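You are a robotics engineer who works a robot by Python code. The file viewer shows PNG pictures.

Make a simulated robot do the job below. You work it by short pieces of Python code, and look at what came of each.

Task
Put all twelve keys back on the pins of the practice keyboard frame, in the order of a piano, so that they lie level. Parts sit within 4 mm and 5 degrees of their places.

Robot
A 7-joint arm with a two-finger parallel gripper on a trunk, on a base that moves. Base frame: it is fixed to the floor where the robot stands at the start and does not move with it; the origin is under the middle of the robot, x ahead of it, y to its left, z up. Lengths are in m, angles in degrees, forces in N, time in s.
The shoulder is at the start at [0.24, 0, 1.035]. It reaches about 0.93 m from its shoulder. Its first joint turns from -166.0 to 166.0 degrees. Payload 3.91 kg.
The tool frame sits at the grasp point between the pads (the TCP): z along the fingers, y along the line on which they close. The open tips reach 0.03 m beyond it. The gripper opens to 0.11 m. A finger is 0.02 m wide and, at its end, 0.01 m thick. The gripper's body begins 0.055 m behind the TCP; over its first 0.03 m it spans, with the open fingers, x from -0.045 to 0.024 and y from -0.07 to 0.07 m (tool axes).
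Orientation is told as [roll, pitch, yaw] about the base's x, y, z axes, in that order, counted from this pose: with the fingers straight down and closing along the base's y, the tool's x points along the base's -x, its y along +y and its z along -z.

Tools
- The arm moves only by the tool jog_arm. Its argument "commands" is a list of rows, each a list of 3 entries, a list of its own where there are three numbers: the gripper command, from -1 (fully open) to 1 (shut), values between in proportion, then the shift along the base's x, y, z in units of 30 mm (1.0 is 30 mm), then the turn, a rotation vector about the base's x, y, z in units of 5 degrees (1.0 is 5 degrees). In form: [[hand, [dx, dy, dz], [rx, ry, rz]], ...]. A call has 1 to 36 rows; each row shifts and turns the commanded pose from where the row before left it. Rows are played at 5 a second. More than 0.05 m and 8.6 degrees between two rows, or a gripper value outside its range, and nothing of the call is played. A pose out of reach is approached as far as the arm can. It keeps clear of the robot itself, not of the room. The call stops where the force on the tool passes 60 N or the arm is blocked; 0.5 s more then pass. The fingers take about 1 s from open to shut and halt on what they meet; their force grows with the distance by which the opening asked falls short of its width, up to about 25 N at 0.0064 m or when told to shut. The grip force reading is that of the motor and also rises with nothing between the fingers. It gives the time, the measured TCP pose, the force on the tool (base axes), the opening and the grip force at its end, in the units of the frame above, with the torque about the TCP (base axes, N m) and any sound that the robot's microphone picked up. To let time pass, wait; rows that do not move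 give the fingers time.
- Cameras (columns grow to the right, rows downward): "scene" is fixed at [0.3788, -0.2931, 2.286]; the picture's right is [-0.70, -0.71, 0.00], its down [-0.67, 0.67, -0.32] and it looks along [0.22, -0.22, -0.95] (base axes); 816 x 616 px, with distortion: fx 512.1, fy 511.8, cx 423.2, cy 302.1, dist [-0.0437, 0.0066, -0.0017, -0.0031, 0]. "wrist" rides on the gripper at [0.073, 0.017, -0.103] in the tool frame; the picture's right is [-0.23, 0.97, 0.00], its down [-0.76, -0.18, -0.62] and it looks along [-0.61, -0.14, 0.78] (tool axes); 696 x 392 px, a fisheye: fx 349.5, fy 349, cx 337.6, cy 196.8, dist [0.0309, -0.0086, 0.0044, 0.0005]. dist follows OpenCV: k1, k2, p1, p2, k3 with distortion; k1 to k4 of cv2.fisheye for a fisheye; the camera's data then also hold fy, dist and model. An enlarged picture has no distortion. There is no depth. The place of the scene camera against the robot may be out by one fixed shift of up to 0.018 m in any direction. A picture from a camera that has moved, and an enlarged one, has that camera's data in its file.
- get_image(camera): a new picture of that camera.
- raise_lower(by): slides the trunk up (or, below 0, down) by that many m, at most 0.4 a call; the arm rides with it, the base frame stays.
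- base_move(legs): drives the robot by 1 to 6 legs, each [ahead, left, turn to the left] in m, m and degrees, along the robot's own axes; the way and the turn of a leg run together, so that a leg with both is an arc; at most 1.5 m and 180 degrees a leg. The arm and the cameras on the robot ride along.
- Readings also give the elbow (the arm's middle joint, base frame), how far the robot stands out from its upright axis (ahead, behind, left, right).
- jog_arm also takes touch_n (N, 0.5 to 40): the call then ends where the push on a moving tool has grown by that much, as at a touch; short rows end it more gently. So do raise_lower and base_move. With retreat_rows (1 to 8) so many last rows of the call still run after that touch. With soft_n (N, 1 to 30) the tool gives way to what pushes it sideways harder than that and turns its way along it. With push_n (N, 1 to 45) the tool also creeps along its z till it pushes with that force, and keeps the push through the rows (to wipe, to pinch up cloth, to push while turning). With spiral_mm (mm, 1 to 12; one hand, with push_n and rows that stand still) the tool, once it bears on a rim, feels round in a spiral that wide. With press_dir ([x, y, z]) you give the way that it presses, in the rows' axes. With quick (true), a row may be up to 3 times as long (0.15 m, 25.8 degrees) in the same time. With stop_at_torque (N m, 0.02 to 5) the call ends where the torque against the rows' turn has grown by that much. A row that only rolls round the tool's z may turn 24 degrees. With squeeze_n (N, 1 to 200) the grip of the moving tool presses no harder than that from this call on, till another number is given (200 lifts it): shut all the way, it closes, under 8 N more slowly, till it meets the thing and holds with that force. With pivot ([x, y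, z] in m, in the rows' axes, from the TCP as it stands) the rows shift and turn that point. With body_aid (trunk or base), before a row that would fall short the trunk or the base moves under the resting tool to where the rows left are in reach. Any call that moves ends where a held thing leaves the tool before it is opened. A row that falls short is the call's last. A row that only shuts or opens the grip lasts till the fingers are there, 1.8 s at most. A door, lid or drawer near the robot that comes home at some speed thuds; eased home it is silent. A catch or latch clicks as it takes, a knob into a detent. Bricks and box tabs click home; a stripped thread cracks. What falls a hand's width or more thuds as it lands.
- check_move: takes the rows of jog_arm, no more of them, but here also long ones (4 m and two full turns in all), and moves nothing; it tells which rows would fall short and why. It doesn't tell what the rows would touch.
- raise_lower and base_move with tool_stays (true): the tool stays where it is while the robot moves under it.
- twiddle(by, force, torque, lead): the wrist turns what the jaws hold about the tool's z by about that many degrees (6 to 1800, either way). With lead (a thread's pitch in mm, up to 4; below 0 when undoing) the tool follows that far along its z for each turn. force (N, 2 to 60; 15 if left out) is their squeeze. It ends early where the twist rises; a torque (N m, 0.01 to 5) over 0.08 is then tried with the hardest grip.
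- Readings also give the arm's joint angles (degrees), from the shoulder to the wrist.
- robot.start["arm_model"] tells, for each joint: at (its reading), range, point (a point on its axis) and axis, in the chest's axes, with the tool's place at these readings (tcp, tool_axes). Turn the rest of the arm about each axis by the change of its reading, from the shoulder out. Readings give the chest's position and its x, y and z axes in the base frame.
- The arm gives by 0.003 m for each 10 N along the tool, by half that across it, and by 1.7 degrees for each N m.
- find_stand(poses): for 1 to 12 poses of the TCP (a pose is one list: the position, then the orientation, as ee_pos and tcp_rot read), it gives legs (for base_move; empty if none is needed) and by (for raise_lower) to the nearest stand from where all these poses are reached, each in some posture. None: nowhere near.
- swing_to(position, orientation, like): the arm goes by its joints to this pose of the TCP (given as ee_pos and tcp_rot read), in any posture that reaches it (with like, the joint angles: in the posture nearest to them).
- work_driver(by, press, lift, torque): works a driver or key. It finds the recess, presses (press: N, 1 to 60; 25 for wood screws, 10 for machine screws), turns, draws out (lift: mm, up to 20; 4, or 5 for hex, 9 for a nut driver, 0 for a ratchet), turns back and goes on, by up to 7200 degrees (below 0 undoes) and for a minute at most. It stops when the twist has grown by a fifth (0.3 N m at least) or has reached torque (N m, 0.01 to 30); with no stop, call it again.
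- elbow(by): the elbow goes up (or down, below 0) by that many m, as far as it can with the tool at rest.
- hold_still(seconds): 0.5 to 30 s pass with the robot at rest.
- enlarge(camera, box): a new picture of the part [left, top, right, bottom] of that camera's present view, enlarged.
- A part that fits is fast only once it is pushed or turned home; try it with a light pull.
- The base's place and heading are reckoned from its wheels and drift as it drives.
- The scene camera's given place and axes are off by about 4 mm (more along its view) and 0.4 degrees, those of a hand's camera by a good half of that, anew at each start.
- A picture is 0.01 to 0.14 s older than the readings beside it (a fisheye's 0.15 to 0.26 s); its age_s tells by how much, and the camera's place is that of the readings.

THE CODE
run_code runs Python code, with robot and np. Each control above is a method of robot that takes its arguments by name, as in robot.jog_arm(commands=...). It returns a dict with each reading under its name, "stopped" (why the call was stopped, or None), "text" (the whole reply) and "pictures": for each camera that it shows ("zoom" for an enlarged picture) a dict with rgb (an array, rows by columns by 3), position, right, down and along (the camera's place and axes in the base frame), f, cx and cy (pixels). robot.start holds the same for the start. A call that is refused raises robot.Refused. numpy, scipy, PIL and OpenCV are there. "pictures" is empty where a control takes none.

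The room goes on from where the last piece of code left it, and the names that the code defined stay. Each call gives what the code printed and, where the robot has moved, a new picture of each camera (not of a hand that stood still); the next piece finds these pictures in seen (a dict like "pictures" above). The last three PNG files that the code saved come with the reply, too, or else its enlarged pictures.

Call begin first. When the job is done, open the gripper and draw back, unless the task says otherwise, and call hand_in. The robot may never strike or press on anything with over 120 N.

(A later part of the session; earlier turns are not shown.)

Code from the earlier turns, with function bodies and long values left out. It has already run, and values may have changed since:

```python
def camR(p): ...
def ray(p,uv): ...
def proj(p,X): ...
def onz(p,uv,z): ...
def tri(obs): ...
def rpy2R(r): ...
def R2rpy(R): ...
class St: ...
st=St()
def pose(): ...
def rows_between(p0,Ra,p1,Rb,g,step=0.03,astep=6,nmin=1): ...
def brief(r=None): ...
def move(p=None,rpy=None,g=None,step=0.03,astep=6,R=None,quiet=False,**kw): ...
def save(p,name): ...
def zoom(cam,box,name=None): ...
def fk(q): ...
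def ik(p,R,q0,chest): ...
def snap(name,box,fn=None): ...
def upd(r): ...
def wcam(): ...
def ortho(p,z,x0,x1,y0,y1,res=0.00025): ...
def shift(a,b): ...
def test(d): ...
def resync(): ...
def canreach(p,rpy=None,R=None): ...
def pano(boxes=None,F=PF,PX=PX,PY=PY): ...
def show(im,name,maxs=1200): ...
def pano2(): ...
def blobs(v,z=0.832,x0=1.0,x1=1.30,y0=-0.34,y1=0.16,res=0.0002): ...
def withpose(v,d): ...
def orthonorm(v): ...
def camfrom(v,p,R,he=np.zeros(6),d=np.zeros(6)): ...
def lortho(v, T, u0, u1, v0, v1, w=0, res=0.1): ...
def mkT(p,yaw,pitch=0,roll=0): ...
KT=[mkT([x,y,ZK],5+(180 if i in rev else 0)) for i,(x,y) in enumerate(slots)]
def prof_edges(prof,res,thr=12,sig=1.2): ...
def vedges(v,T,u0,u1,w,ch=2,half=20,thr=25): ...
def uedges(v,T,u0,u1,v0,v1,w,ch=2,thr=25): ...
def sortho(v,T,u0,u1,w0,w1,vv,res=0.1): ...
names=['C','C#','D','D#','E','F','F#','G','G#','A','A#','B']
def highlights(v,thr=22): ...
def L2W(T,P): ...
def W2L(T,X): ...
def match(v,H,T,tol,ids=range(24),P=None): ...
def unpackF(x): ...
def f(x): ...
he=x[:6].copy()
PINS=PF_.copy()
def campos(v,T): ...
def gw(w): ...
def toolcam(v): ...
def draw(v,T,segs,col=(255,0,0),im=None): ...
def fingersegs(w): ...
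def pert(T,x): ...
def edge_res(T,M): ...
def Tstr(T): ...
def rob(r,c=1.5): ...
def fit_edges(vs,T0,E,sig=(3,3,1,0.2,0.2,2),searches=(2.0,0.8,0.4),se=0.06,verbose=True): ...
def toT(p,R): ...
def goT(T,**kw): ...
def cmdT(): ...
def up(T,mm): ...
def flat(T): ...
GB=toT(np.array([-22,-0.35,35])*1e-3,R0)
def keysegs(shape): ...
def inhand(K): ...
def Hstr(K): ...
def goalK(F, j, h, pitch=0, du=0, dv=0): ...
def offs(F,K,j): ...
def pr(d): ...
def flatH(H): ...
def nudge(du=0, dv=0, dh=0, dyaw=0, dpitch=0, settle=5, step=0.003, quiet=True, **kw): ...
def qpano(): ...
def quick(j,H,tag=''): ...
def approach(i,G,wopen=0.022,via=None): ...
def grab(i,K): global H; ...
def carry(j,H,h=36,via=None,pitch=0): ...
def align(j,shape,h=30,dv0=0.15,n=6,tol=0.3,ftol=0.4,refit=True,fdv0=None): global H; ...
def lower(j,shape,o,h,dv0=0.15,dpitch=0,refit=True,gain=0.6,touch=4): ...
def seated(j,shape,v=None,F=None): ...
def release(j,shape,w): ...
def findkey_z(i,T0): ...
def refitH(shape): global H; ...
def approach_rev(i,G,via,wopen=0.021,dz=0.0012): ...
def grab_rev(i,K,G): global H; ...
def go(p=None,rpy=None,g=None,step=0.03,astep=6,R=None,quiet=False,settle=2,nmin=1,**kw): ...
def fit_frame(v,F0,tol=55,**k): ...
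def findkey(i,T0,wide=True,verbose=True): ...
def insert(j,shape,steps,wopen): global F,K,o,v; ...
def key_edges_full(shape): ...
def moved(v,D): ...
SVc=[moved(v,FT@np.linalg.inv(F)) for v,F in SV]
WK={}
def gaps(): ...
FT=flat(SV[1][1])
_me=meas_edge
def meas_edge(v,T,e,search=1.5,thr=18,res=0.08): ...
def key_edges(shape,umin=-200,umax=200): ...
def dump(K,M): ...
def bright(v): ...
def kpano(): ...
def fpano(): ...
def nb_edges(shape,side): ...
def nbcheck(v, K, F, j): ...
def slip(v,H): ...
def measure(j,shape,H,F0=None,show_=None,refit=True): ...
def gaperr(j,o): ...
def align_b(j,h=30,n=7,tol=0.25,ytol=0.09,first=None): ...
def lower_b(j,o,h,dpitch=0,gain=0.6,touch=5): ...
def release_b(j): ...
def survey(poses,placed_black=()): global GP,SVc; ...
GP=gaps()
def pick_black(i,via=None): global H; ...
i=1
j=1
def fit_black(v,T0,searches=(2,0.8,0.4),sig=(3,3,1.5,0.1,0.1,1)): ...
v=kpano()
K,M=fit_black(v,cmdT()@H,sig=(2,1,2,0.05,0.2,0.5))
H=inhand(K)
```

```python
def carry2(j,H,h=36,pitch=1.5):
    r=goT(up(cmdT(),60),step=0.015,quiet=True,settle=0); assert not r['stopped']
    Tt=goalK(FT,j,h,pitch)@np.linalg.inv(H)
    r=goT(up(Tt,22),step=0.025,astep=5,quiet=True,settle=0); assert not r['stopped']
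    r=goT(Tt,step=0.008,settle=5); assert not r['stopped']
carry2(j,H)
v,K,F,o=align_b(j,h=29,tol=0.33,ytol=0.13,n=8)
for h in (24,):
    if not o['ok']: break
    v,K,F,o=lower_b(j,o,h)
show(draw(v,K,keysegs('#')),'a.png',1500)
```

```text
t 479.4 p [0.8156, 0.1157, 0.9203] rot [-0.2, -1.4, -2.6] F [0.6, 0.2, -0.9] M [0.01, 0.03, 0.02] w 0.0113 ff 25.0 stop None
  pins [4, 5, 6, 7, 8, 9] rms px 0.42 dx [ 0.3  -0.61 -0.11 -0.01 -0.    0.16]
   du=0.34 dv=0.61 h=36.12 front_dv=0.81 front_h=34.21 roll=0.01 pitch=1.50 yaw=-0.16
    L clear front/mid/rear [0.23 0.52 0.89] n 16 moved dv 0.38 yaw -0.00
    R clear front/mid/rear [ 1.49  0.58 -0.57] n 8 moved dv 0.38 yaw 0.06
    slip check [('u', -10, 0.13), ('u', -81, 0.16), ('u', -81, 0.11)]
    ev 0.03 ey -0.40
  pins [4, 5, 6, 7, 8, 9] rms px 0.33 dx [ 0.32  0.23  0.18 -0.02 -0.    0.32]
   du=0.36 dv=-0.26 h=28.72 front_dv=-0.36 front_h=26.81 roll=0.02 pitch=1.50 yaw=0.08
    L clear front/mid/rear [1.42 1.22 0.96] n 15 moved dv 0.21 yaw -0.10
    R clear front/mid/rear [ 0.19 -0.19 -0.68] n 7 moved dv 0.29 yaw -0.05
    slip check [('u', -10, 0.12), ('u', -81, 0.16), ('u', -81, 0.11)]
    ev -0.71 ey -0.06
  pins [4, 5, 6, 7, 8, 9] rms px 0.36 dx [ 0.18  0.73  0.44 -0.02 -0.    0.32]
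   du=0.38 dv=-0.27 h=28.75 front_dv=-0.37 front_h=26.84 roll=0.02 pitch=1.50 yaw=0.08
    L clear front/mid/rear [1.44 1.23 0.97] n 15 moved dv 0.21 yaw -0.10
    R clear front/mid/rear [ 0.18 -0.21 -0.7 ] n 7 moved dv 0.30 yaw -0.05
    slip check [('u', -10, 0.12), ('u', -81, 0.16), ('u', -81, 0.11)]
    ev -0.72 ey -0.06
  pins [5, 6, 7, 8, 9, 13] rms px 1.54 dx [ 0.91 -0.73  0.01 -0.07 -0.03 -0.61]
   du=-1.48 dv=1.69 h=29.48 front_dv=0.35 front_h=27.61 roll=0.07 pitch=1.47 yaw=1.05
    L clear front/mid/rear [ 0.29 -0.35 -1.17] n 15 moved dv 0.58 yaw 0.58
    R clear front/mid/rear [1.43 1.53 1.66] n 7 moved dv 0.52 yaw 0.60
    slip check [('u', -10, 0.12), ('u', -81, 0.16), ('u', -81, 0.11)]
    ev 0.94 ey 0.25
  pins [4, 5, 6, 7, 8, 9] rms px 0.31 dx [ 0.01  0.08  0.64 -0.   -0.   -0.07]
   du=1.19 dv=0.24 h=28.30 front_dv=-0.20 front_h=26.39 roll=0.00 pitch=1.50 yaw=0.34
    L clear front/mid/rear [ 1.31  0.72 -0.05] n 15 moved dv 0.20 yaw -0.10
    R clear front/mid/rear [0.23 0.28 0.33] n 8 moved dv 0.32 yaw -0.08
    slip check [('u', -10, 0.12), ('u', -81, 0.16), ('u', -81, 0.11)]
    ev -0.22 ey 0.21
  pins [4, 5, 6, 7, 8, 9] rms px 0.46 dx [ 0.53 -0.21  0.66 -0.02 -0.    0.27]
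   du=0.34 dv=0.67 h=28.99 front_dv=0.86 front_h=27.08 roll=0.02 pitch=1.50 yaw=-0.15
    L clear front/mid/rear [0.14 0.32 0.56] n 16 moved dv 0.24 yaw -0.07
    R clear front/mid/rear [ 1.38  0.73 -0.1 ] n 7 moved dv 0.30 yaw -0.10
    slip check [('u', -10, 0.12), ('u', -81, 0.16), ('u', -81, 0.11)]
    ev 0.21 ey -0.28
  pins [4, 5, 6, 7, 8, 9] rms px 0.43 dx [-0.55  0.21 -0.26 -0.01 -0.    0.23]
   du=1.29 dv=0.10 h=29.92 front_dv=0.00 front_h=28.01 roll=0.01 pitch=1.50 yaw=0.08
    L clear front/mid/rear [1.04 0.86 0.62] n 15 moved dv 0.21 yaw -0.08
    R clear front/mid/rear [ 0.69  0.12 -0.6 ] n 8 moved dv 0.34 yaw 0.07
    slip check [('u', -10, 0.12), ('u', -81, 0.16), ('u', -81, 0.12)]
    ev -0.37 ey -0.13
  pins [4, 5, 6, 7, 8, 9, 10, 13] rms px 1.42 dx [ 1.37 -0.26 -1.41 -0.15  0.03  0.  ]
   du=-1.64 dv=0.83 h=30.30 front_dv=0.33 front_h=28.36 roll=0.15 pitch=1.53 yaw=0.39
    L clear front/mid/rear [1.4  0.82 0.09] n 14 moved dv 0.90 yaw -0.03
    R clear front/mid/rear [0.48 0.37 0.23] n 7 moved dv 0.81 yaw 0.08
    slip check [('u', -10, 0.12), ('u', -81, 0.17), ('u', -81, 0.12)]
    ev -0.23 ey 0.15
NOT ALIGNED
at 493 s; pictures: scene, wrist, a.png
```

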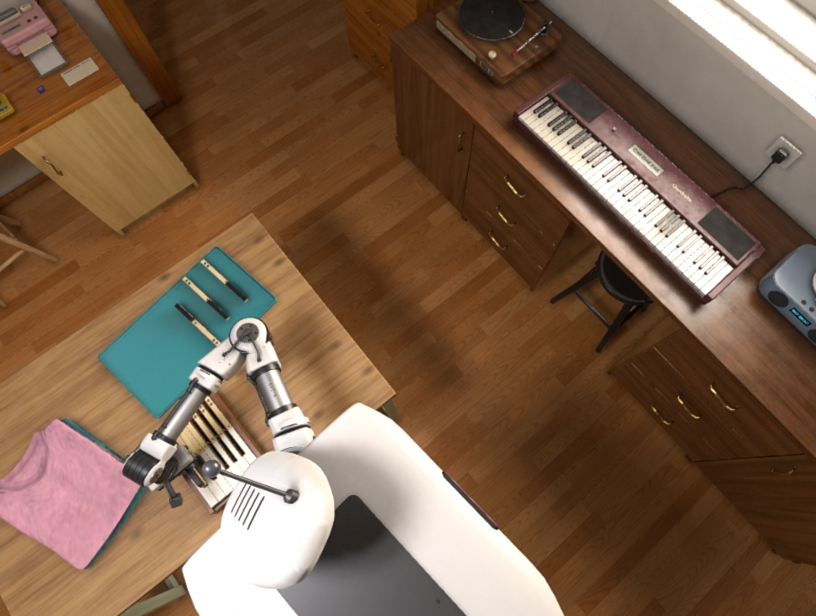

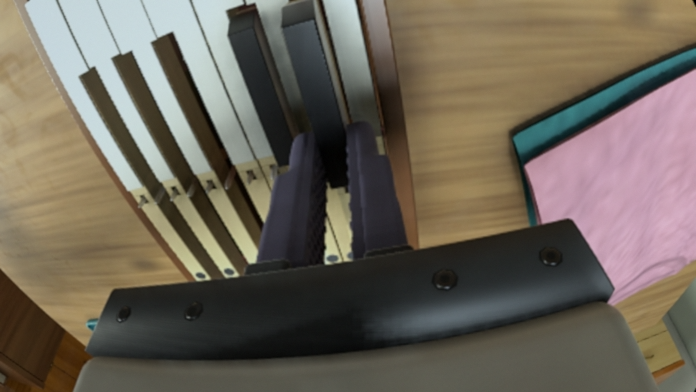

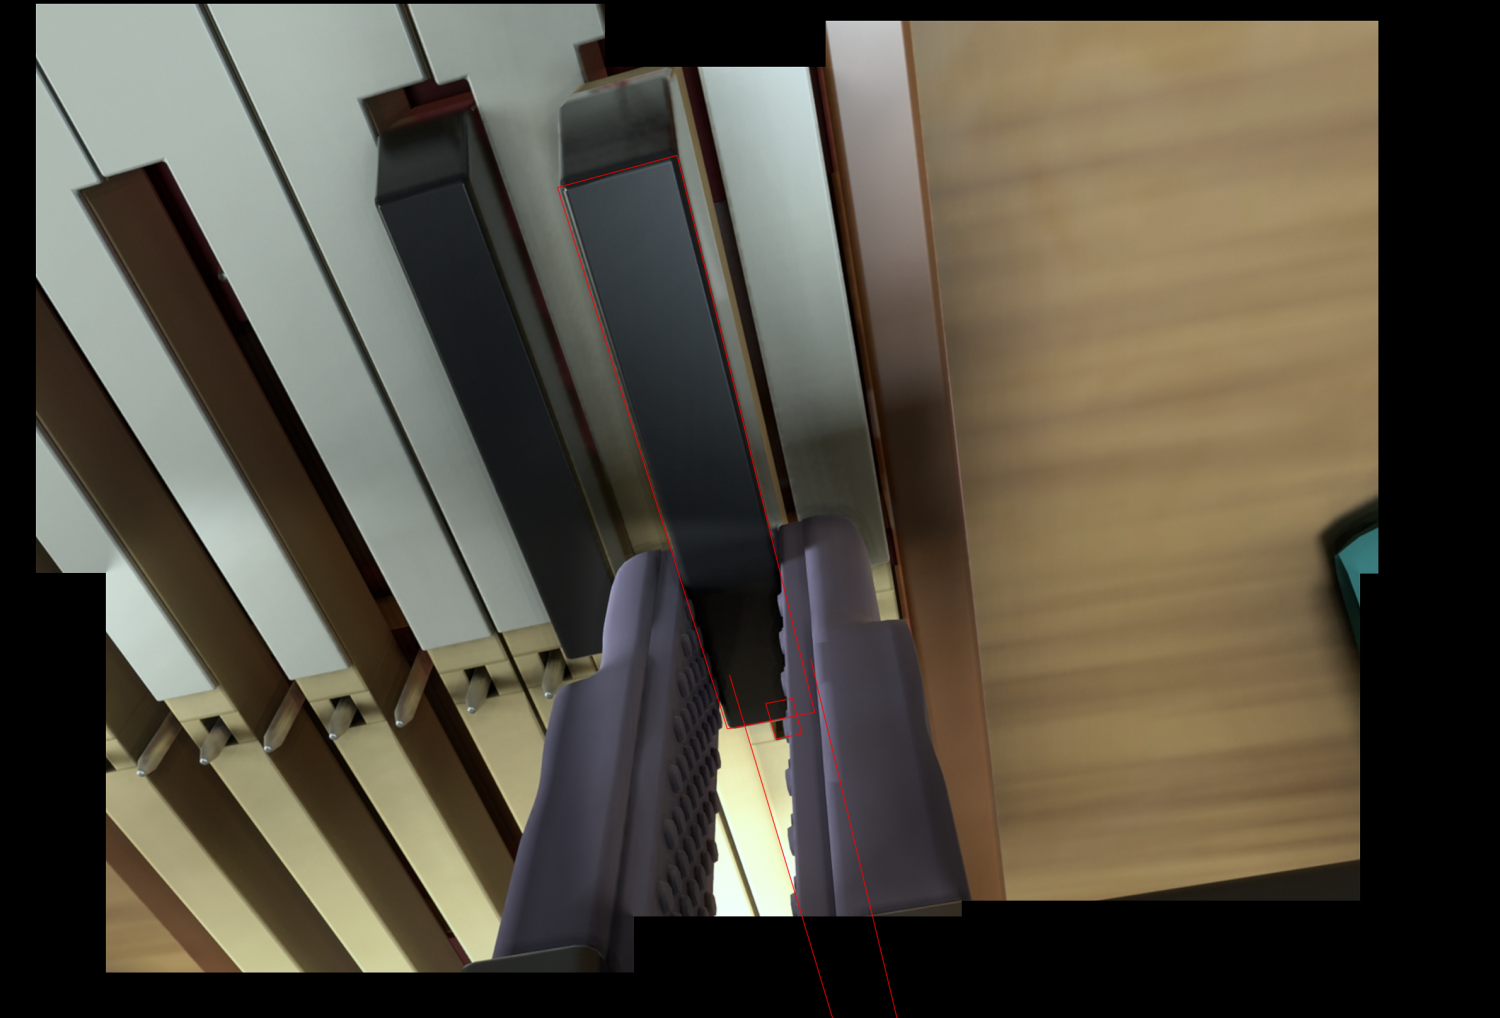

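```python
def measure(j,shape,H,F0=None,show_=None,refit=True):
    v=fpano(); K=cmdT()@H
    ids=[k for k in range(12) if abs(k-j)>=2]
    F,m=fit_frame(v,FT if F0 is None else F0,ids=ids,thr=13); o=offs(F,K,j); pr(o)
    assert len(m)>=4
    o['nb']=nbcheck(v,K,F,j); slip(v,H)
    return v,K,F,o
def align_b(j,h=29,n=8,tol=0.35,ytol=0.14):
    acc=np.zeros(4); est=[]
    for it in range(n):
        v,K,F,o=measure(j,'#',H)
        ev,ey=gaperr(j,o); e=np.array([o['du']-0.2,ev,o['h']-h,ey])
        if abs(ev)<tol and abs(ey)<ytol and abs(e[0])<0.9 and abs(e[2])<1.5: o['ok']=1; return v,K,F,o
        if it==n-1: break
        est.append(acc-e); tgt=np.mean(est[1:] if len(est)>2 else est,0); d=tgt-acc; acc=tgt
        sg=1 if it%2 else -1
        nudge(du=d[0],dv=d[1],dh=d[2]+2,dyaw=d[3]+0.8*sg,settle=2); nudge(dyaw=-0.8*sg,dh=-2,step=0.001)
    print('NOT ALIGNED'); o['ok']=0; return v,K,F,o
v,K,F,o=align_b(j)
for h in (24,):
    if not o['ok']: break
    v,K,F,o=lower_b(j,o,h,gain=0.4)
show(draw(v,K,keysegs('#')),'a.png',1500)
```

```text
pins [4, 5, 6, 7, 8, 9, 10] rms px 0.4 dx [ 0.67  0.46 -0.33 -0.04  0.   -0.03]
   du=-0.97 dv=0.11 h=29.10 front_dv=-0.43 front_h=27.19 roll=0.04 pitch=1.50 yaw=0.43
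    L clear front/mid/rear [1.47 1.01 0.42] n 15 moved dv 0.37 yaw 0.08
    R clear front/mid/rear [ 0.23  0.11 -0.03] n 7 moved dv 0.36 yaw 0.12
    slip check [('u', -10, 0.11), ('u', -81, 0.17), ('u', -81, 0.12)]
    ev -0.45 ey 0.12
  pins [4, 5, 6, 7, 8, 9, 10] rms px 0.52 dx [-0.04 -0.08 -0.02 -0.06 -0.    0.34]
   du=1.31 dv=1.09 h=28.71 front_dv=1.17 front_h=26.80 roll=0.06 pitch=1.50 yaw=-0.06
    L clear front/mid/rear [-0.19 -0.07  0.1 ] n 16 moved dv 0.28 yaw -0.01
    R clear front/mid/rear [1.92 1.1  0.05] n 8 moved dv 0.35 yaw 0.11
    slip check [('u', -10, 0.11), ('u', -81, 0.17), ('u', -81, 0.11)]
    ev 0.58 ey -0.32
  pins [4, 5, 6, 7, 8, 9, 10] rms px 0.56 dx [ 0.09  0.59  0.57 -0.03 -0.    0.01]
   du=0.27 dv=0.14 h=28.23 front_dv=-0.41 front_h=26.33 roll=0.03 pitch=1.50 yaw=0.43
    L clear front/mid/rear [1.45 0.86 0.11] n 16 moved dv 0.25 yaw 0.00
    R clear front/mid/rear [0.22 0.18 0.13] n 8 moved dv 0.32 yaw 0.07
    slip check [('u', -10, 0.11), ('u', -81, 0.17), ('u', -81, 0.11)]
    ev -0.34 ey 0.18
  pins [4, 5, 6, 7, 8, 9, 10] rms px 0.36 dx [ 0.2  -0.44  1.34 -0.03  0.   -0.02]
   du=-0.18 dv=1.20 h=27.93 front_dv=0.63 front_h=26.02 roll=0.03 pitch=1.50 yaw=0.44
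    L clear front/mid/rear [ 0.38 -0.09 -0.71] n 15 moved dv 0.35 yaw 0.08
    R clear front/mid/rear [1.23 1.25 1.29] n 7 moved dv 0.30 yaw 0.04
    slip check [('u', -10, 0.11), ('u', -81, 0.17), ('u', -81, 0.12)]
    ev 0.67 ey 0.17
  pins [4, 5, 6, 7, 8, 9, 10] rms px 0.52 dx [ 0.3   0.    0.17 -0.04  0.   -0.04]
   du=-0.19 dv=0.53 h=29.46 front_dv=-0.00 front_h=27.55 roll=0.04 pitch=1.50 yaw=0.42
    L clear front/mid/rear [ 1.09  0.5  -0.26] n 16 moved dv 0.28 yaw -0.02
    R clear front/mid/rear [0.51 0.55 0.6 ] n 8 moved dv 0.34 yaw 0.01
    slip check [('u', -10, 0.11), ('u', -81, 0.17), ('u', -81, 0.11)]
    ev 0.02 ey 0.21
  pins [4, 5, 6, 7, 8, 9, 10] rms px 0.51 dx [ 0.19  0.88  0.84 -0.05 -0.    0.36]
   du=0.45 dv=-0.35 h=28.69 front_dv=-0.30 front_h=26.78 roll=0.05 pitch=1.50 yaw=-0.04
    L clear front/mid/rear [1.23 1.37 1.55] n 16 moved dv 0.26 yaw 0.01
    R clear front/mid/rear [ 0.35 -0.32 -1.18] n 8 moved dv 0.33 yaw 0.02
    slip check [('u', -10, 0.11), ('u', -81, 0.17), ('u', -81, 0.11)]
    ev -0.85 ey -0.27
  pins [4, 5, 6, 7, 8, 9, 10] rms px 0.6 dx [-0.15  0.87  0.31 -0.04  0.   -0.1 ]
   du=0.26 dv=-0.17 h=29.27 front_dv=-0.77 front_h=27.36 roll=0.04 pitch=1.50 yaw=0.47
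    L clear front/mid/rear [1.82 1.19 0.39] n 16 moved dv 0.27 yaw 0.01
    R clear front/mid/rear [-0.26 -0.14  0.02] n 8 moved dv 0.33 yaw 0.00
    slip check [('u', -10, 0.11), ('u', -81, 0.17), ('u', -81, 0.11)]
    ev -0.67 ey 0.25
  pins [4, 5, 6, 7, 8, 9, 10] rms px 0.43 dx [ 0.74 -0.19  0.17 -0.05 -0.    0.38]
   du=-0.14 dv=1.00 h=29.38 front_dv=1.06 front_h=27.48 roll=0.05 pitch=1.50 yaw=-0.04
    L clear front/mid/rear [-0.11  0.01  0.15] n 16 moved dv 0.25 yaw -0.01
    R clear front/mid/rear [ 1.87  1.02 -0.08] n 8 moved dv 0.34 yaw 0.14
    slip check [('u', -10, 0.11), ('u', -81, 0.17), ('u', -81, 0.12)]
    ev 0.51 ey -0.32
NOT ALIGNED
at 510 s; pictures: scene, wrist, a.png
```

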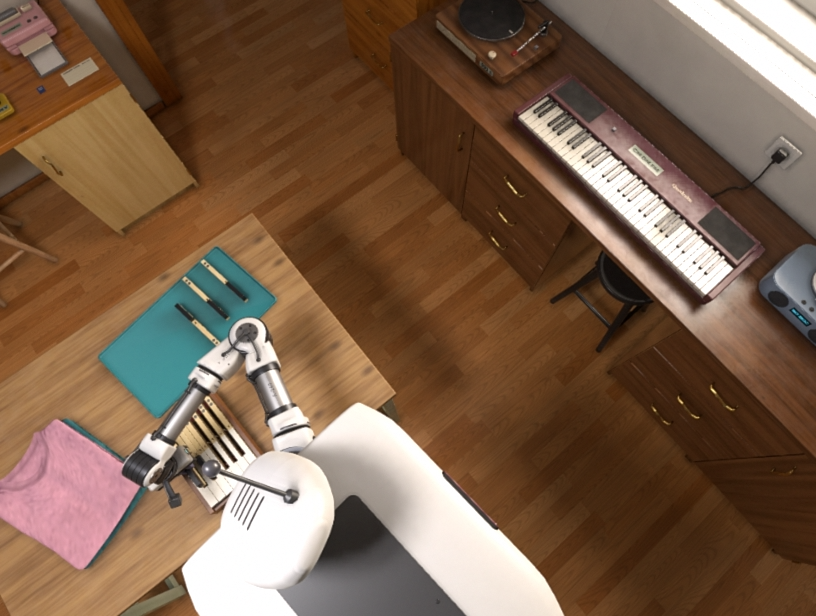

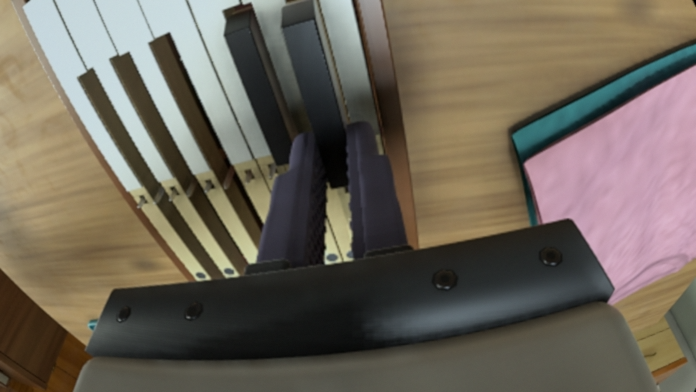

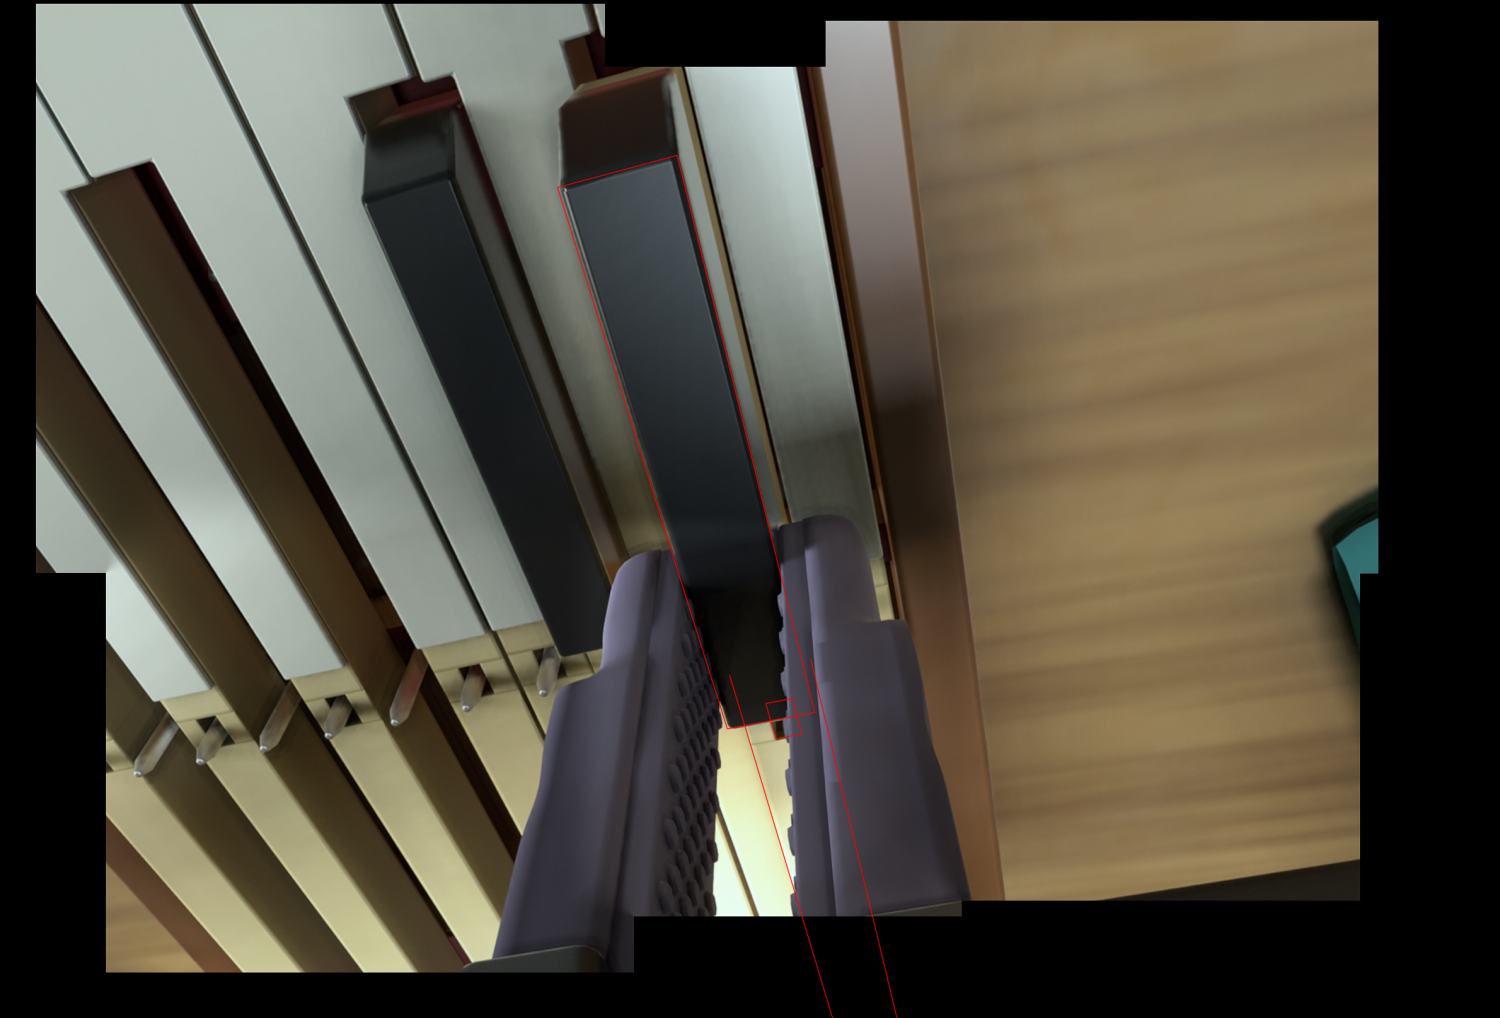

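```python
r=nudge(dv=-0.15,dyaw=0.15,dh=23.8-o['h'],step=0.001,touch_n=5,quiet=False,nmin=4)
v,K,F,o=measure(j,'#',H); ev,ey=gaperr(j,o)
show(draw(v,K,keysegs('#')),'a.png',1000)
```

```text
t 512.3 p [0.814, 0.1165, 0.9077] rot [-0.1, -1.7, -2.1] F [0.2, -1.8, -0.4] M [-0.07, 0.04, -0.03] w 0.0113 ff 24.7 stop None
  pins [4, 5, 6, 7, 8, 9, 10] rms px 0.41 dx [ 0.53 -0.36 -0.02 -0.02 -0.    0.03]
   du=-0.30 dv=1.02 h=23.95 front_dv=0.44 front_h=22.04 roll=0.02 pitch=1.50 yaw=0.45
    L clear front/mid/rear [ 0.55  0.19 -0.26] n 14 moved dv 0.46 yaw 0.18
    R clear front/mid/rear [1.19 1.08 0.94] n 6 moved dv 0.30 yaw 0.14
    slip check [('u', -10, 0.1), ('u', -81, 0.17), ('u', -81, 0.12)]
    ev 0.44 ey 0.08
at 512 s; pictures: scene, wrist, a.png
```

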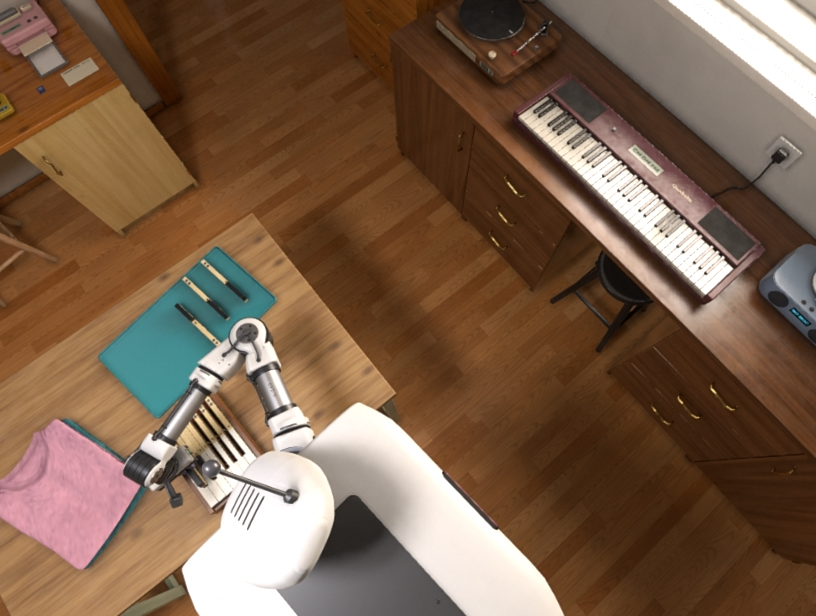

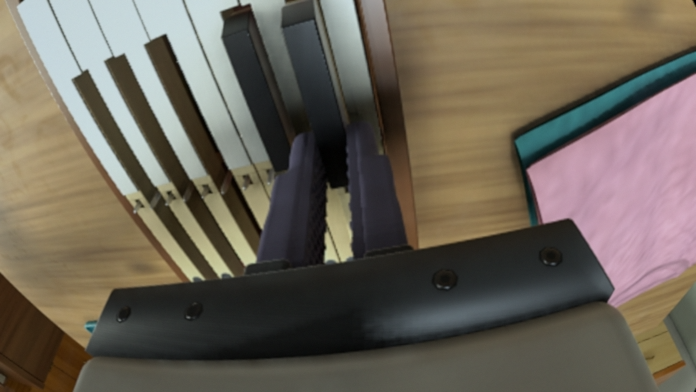

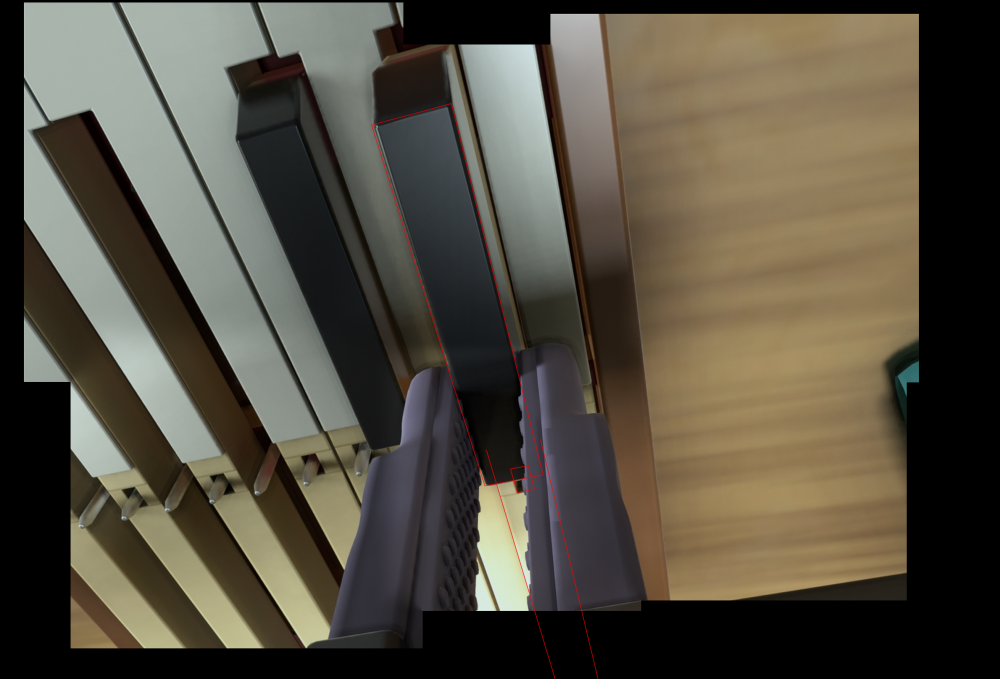

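```python
o['ok']=1
for h,dp,g_ in ((19.5,0,0.7),(13,0,0.4),(7,0,0.4),(2.2,-0.8,0.4)):
    if not o['ok']: break
    v,K,F,o=lower_b(j,o,h,dpitch=dp,gain=g_)
show(v,'a.png',1500)
```

```text
ev 0.44 ey 0.08
t 514.5 p [0.8147, 0.1153, 0.9031] rot [0.0, -1.7, -2.1] F [-0.2, 0.3, -1.0] M [0.02, 0.01, 0.02] w 0.0113 ff 24.8 stop None
  pins [4, 6, 7, 8, 9, 10] rms px 0.59 dx [ 0.43 -0.54  0.65  0.03  0.    0.15]
   du=0.28 dv=0.89 h=18.78 front_dv=0.46 front_h=16.87 roll=-0.03 pitch=1.50 yaw=0.33
    L clear front/mid/rear [ 0.65  0.21 -0.36] n 11 moved dv 0.34 yaw -0.00
    R clear front/mid/rear [1.02 0.96 0.87] n 6 moved dv 0.29 yaw -0.01
    slip check [('v', 5, 0.06), ('u', -10, 0.11), ('u', -81, 0.17), ('u', -81, 0.13)]
    ev 0.38 ey 0.13
    ev 0.38 ey 0.13
t 516.9 p [0.8144, 0.1152, 0.8972] rot [0.0, -1.7, -2.1] F [0.6, -0.4, -0.3] M [0.01, 0.04, -0.01] w 0.0113 ff 25.5 stop None
  pins [4, 6, 7, 8, 9] rms px 0.48 dx [-0.36  0.03  0.8  -0.03 -0.    0.11]
   du=1.02 dv=0.17 h=12.91 front_dv=-0.31 front_h=11.00 roll=0.03 pitch=1.50 yaw=0.38
    L clear front/mid/rear [1.34 1.09 0.77] n 14 moved dv 0.51 yaw 0.17
    R clear front/mid/rear [0.34 0.26 0.17] n 6 moved dv 0.27 yaw 0.04
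    slip check [('v', 5, 0.05), ('v', 12, 0.05), ('v', 19, 0.04), ('u', -10, 0.1), ('u', -81, 0.18), ('u', -81, 0.13)]
    ev -0.41 ey 0.06
    ev -0.41 ey 0.06
t 519.3 p [0.8131, 0.1158, 0.8913] rot [0.0, -1.8, -2.1] F [0.8, 1.3, -0.2] M [0.08, 0.03, -0.13] w 0.0113 ff 25.0 stop None
  pins [4, 5, 6, 7, 8, 9] rms px 0.53 dx [-0.11  0.12  1.33 -0.03 -0.    0.29]
   du=0.64 dv=0.26 h=6.48 front_dv=0.01 front_h=4.57 roll=0.03 pitch=1.50 yaw=0.19
    L clear front/mid/rear [1.05 0.93 0.78] n 14 moved dv 0.43 yaw 0.08
    R clear front/mid/rear [0.41 0.28 0.11] n 7 moved dv 0.34 yaw -0.11
    slip check [('v', 5, 0.04), ('v', 12, 0.03), ('v', 19, 0.02), ('u', -10, 0.08), ('u', -81, 0.18), ('u', -81, 0.13)]
    ev -0.33 ey -0.00
    ev -0.33 ey -0.00
t 521.3 p [0.8151, 0.1149, 0.8854] rot [0.1, -0.9, -2.1] F [0.6, 0.0, -0.7] M [0.0, 0.04, 0.0] w 0.0113 ff 24.6 stop None
  pins [4, 5, 6, 7, 8, 9] rms px 0.58 dx [-0.27  0.35  1.99 -0.02 -0.    0.32]
   du=0.41 dv=0.15 h=1.53 front_dv=-0.05 front_h=0.64 roll=0.03 pitch=0.70 yaw=0.16
    L clear front/mid/rear [1.04 0.96 0.86] n 14 moved dv 0.35 yaw 0.07
    R clear front/mid/rear [0.22 0.19 0.15] n 7 moved dv 0.32 yaw -0.21
    slip check [('v', 5, 0.06), ('v', 12, 0.04), ('v', 19, 0.04), ('v', 26, 0.02), ('v', 33, -0.06), ('u', -10, -0.03), ('u', -81, 0.17), ('u', -81, 0.12)]
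    ev -0.38 ey 0.02
at 521 s; pictures: scene, wrist, a.png
```

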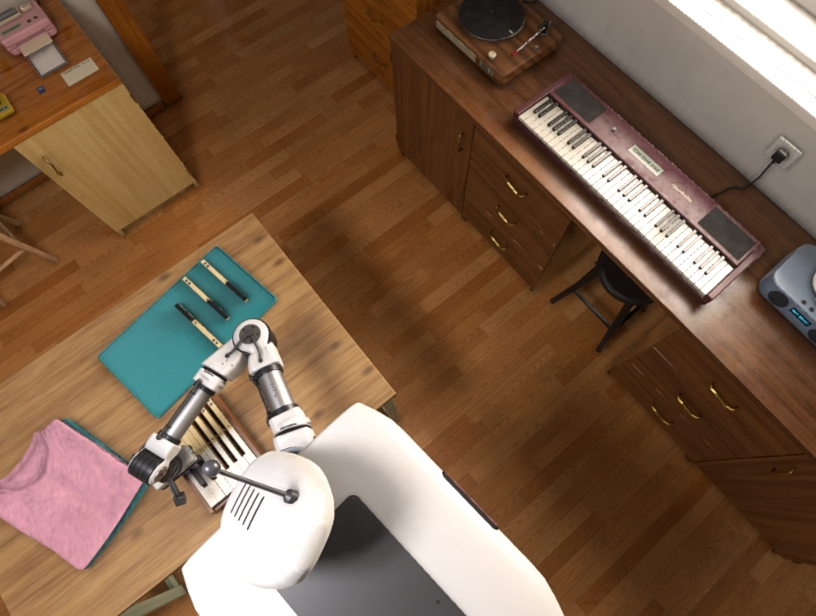

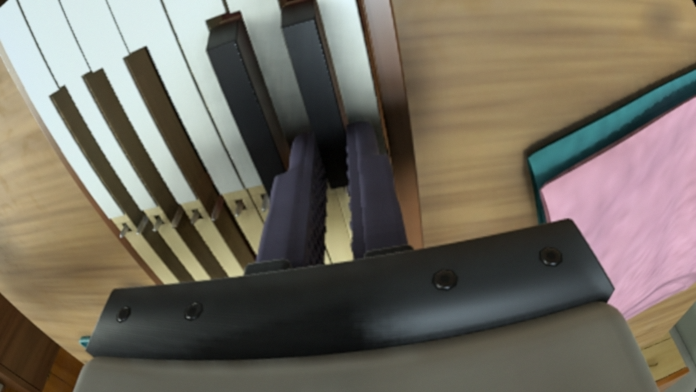

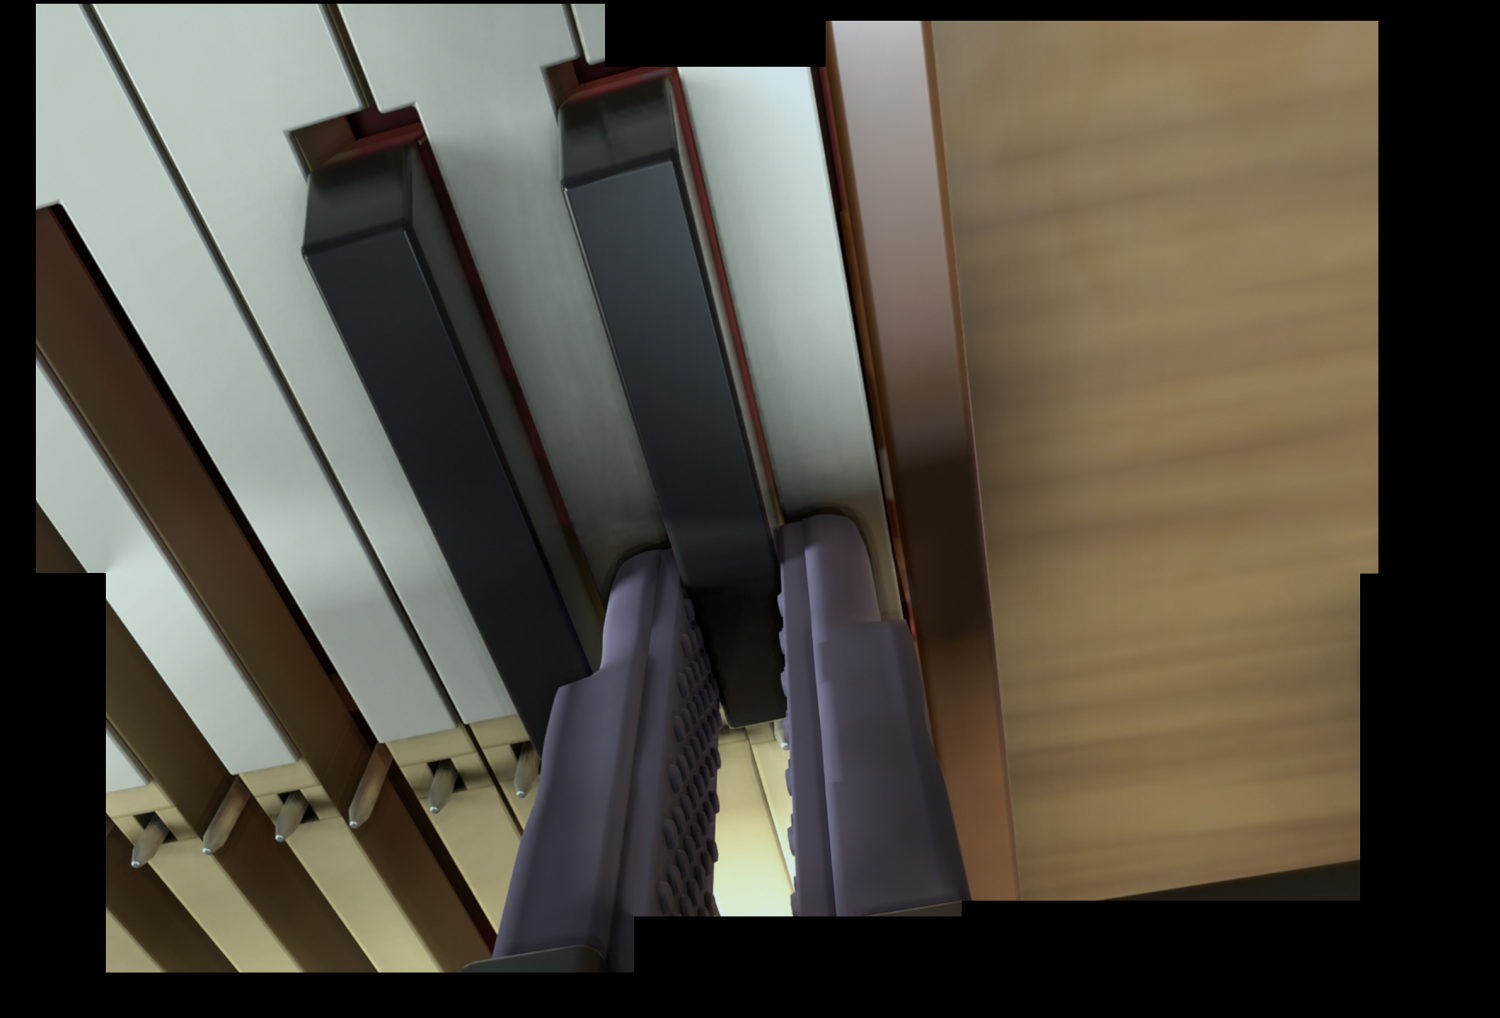

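```python
release_b(j)
def pick_black(i,via=None,fit=fit_black):
    global H
    T0=flat(KT[i]); T0[:3,3]+=np.array([-0.001,-0.0005,0]); Tg=T0@GB
    for T in (via or []):
        r=goT(T,g=gw(0.022),quiet=True,settle=0); assert not r['stopped']
    Th=up(Tg,60); c=canreach(Th[:3,3],R=Th[:3,:3]); assert 'every' in c,c
    r=goT(Th,g=gw(0.022),quiet=True); assert not r['stopped']
    c=canreach(Tg[:3,3],R=Tg[:3,:3]); assert 'every' in c,c
    r=goT(up(Tg,16),step=0.015,settle=5); assert not r['stopped']; print(r['joint angles'])
    v=kpano(); show(bright(v),'b.png',800); K,M=fit(v,T0,searches=(4.5,2))
    r=goT(flat(K)@GB,step=0.003,settle=5,touch_n=5); assert not r['stopped']
    v=kpano(); show(bright(v),'b.png',800); K,M=fit(v,flat(K))
    e=((np.linalg.inv(K)@cmdT())[:3,3]-GB[:3,3])*1e3
    if abs(e[2])>0.9 or abs(e[1])>0.9 or abs(e[0])>1.5:
        r=goT(flat(K)@GB,step=0.003,settle=5,quiet=True)
        v=kpano(); K,M=fit(v,flat(K))
    r=go(g=1.0,settle=5); assert not r['stopped']; H=inhand(K)
    r=goT(up(cmdT(),14),step=0.004,settle=5); assert not r['stopped']
    assert st.r['finger_force']>15 and 0.009<st.r['gripper_width']<0.015
    v=kpano(); K,M=fit(v,cmdT()@H,sig=(2,1,2,0.05,0.2,0.5))
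    show(draw(bright(v),K,keysegs('#')),'b.png',800)
    H=inhand(K); return H
def align_b(j,h=29,n=5,tol=0.4,ytol=0.2):
    acc=np.zeros(4); est=[]
    for it in range(n):
        v,K,F,o=measure(j,'#',H)
        ev,ey=gaperr(j,o); e=np.array([o['du']-0.2,ev,o['h']-h,ey])
        est.append(acc-e); tgt=np.mean(est[1:] if len(est)>2 else est,0); d=tgt-acc
        good=abs(ev)<tol and abs(ey)<ytol and abs(e[0])<0.9 and abs(e[2])<1.5
        fair=it>=3 and abs(ev)<0.85 and abs(ey)<0.35 and abs(e[0])<1.3 and abs(e[2])<1.5
        if good or fair: o['ok']=1; o['d']=d*0.5; return v,K,F,o
        if it==n-1: break
        acc=tgt; sg=1 if it%2 else -1
        nudge(du=d[0],dv=d[1],dh=d[2]+2,dyaw=d[3]+0.8*sg,settle=2); nudge(dyaw=-0.8*sg,dh=-2,step=0.001)
    print('NOT ALIGNED'); o['ok']=0; return v,K,F,o
def taper(j):
    global v,K,F,o
    v,K,F,o=align_b(j)
    if o['ok']:
        d=o['d']; r=nudge(dv=d[1],dyaw=d[3],dh=23.8-o['h'],step=0.001,touch_n=5,quiet=False,nmin=4)
        v,K,F,o=measure(j,'#',H); ev,ey=gaperr(j,o); o['ok']=int(not r['stopped'])
    show(draw(v,K,keysegs('#')),'a.png',1200)
i=8;j=6
H=pick_black(i,via=[toT([1.03,-0.08,0.955],rpy2R([0,0,3]))])
carry(j,H,h=36,pitch=1.5,via=[toT([1.03,-0.08,0.955],rpy2R([0,0,2]))])
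taper(j)
```

```text
t 523.1 p [0.8151, 0.1149, 0.8854] rot [0.1, -0.9, -2.1] F [0.2, -0.9, 0.1] M [0.01, 0.01, 0.0] w 0.0153 ff 0.0 stop None
t 532.1 p [1.1673, -0.2043, 0.871] rot [-0.1, 0.0, 4.8] F [0.1, -0.5, 0.3] M [-0.01, 0.0, 0.01] w 0.0227 ff 0.0 stop None
[43.2, 82.9, -84.2, 70.9, 81.2, -93.2, 22.2]
  edges 22 / 23 inl 21 med|r| 0.016 dx [-0.54  0.09  0.84  0.01 -0.04  0.05]
tcp in key [-21.84  -1.78  50.18] rpy [-0.01  0.04  0.05] u-edges [4, -10, -10, -81, -81]
t 534.5 p [1.1667, -0.2023, 0.8568] rot [-0.1, 0.0, 4.8] F [-0.3, 0.9, 0.0] M [0.03, 0.01, 0.0] w 0.0227 ff 0.1 stop None
  edges 22 / 23 inl 21 med|r| 0.02 dx [ 0.32 -0.06 -0.47 -0.   -0.04 -0.02]
tcp in key [-21.6   -0.06  35.49] rpy [0.   0.04 0.05] u-edges [4, -10, -10, -81, -81]
t 536.5 p [1.1667, -0.2023, 0.8568] rot [-0.1, 0.0, 4.8] F [0.3, 0.3, -0.4] M [-0.01, -0.01, -0.02] w 0.0113 ff 25.8 stop None
t 538.4 p [1.1657, -0.2028, 0.8695] rot [-0.1, 0.1, 4.8] F [-0.4, 0.2, -0.1] M [-0.02, -0.01, 0.02] w 0.0113 ff 24.8 stop None
  edges 17 / 23 inl 17 med|r| 0.017 dx [-0.12 -0.02 -0.08 -0.    0.18 -0.03]
tcp in key [-21.64  -0.18  35.51] rpy [ 0.   -0.14  0.14] u-edges [4, -10, -81, -81]
t 546.1 p [0.8146, 0.0434, 0.9227] rot [0.1, -1.4, -2.3] F [0.0, 0.0, 0.2] M [0.01, 0.03, 0.03] w 0.0113 ff 25.1 stop None
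[38.5, 87.8, -82.8, 140.3, 92.7, -96.5, 104.1]
  pins [0, 1, 2, 3, 9, 10, 11] rms px 0.87 dx [-0.77  1.62  0.62 -0.17  0.   -0.02]
   du=1.24 dv=-1.65 h=35.35 front_dv=-1.67 front_h=33.44 roll=0.17 pitch=1.50 yaw=0.02
    L clear front/mid/rear [2.29 2.92 3.74] n 15 moved dv -0.04 yaw 0.01
    R clear front/mid/rear [-1.14 -1.29 -1.49] n 9 moved dv 0.05 yaw -0.01
    slip check [('v', 5, 0.1), ('v', 12, 0.11), ('v', 19, 0.12), ('v', 26, 0.13), ('v', 33, 0.14), ('u', -10, 0.27), ('u', -81, 0.18), ('u', -81, 0.13)]
    ev -2.00 ey -0.26
  pins [0, 1, 2, 3, 9, 10] rms px 0.89 dx [-0.61  1.25  0.5  -0.15 -0.    0.29]
   du=-0.01 dv=0.74 h=29.13 front_dv=0.79 front_h=27.22 roll=0.15 pitch=1.50 yaw=-0.04
    L clear front/mid/rear [-0.13  0.57  1.47] n 16 moved dv -0.01 yaw 0.00
    R clear front/mid/rear [1.27 1.08 0.82] n 9 moved dv 0.07 yaw -0.03
    slip check [('v', 5, 0.11), ('v', 12, 0.12), ('v', 19, 0.13), ('v', 26, 0.14), ('v', 33, 0.16), ('u', -10, 0.27), ('u', -81, 0.18), ('u', -81, 0.13)]
    ev 0.36 ey -0.30
  pins [0, 1, 2, 3, 9, 10] rms px 0.8 dx [-0.49  1.    1.46 -0.11  0.   -0.25]
   du=0.06 dv=0.82 h=28.11 front_dv=-0.02 front_h=26.20 roll=0.11 pitch=1.50 yaw=0.66
    L clear front/mid/rear [0.61 0.41 0.17] n 16 moved dv -0.09 yaw 0.10
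    R clear front/mid/rear [0.54 1.21 2.06] n 9 moved dv 0.01 yaw 0.08
    slip check [('v', 5, 0.11), ('v', 12, 0.13), ('v', 19, 0.14), ('v', 26, 0.15), ('v', 33, 0.17), ('u', -10, 0.27), ('u', -81, 0.19), ('u', -81, 0.13)]
    ev 0.51 ey 0.29
  pins [0, 1, 2, 3, 9, 10] rms px 0.99 dx [-0.33  0.84  1.4  -0.12 -0.    0.19]
   du=-0.05 dv=0.63 h=28.58 front_dv=0.44 front_h=26.67 roll=0.12 pitch=1.50 yaw=0.15
    L clear front/mid/rear [0.03 0.6  1.33] n 16 moved dv -0.09 yaw 0.10
    R clear front/mid/rear [1.1  1.03 0.95] n 9 moved dv 0.00 yaw 0.07
    slip check [('v', 5, 0.12), ('v', 12, 0.13), ('v', 19, 0.15), ('v', 26, 0.16), ('v', 33, 0.18), ('u', -10, 0.27), ('u', -81, 0.18), ('u', -81, 0.13)]
    ev 0.33 ey -0.21
t 555.7 p [0.8129, 0.0461, 0.9117] rot [0.2, -1.8, -1.9] F [1.1, -0.1, 0.0] M [-0.07, 0.03, -0.04] w 0.0113 ff 24.8 stop None
  pins [0, 1, 2, 3, 4, 9, 10] rms px 1.23 dx [-0.44  0.66  1.15 -0.22  0.   -0.1 ]
   du=0.11 dv=0.77 h=24.03 front_dv=0.16 front_h=22.12 roll=0.22 pitch=1.50 yaw=0.48
    L clear front/mid/rear [0.63 0.51 0.36] n 16 moved dv -0.04 yaw -0.03
    R clear front/mid/rear [0.62 1.11 1.73] n 9 moved dv 0.07 yaw 0.02
    slip check [('v', 5, 0.11), ('v', 12, 0.13), ('v', 19, 0.15), ('v', 26, 0.16), ('v', 33, 0.18), ('u', -10, 0.26), ('u', -81, 0.19), ('u', -81, 0.14)]
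    ev 0.41 ey 0.20
at 556 s; pictures: scene, wrist, b.png, a.png
```

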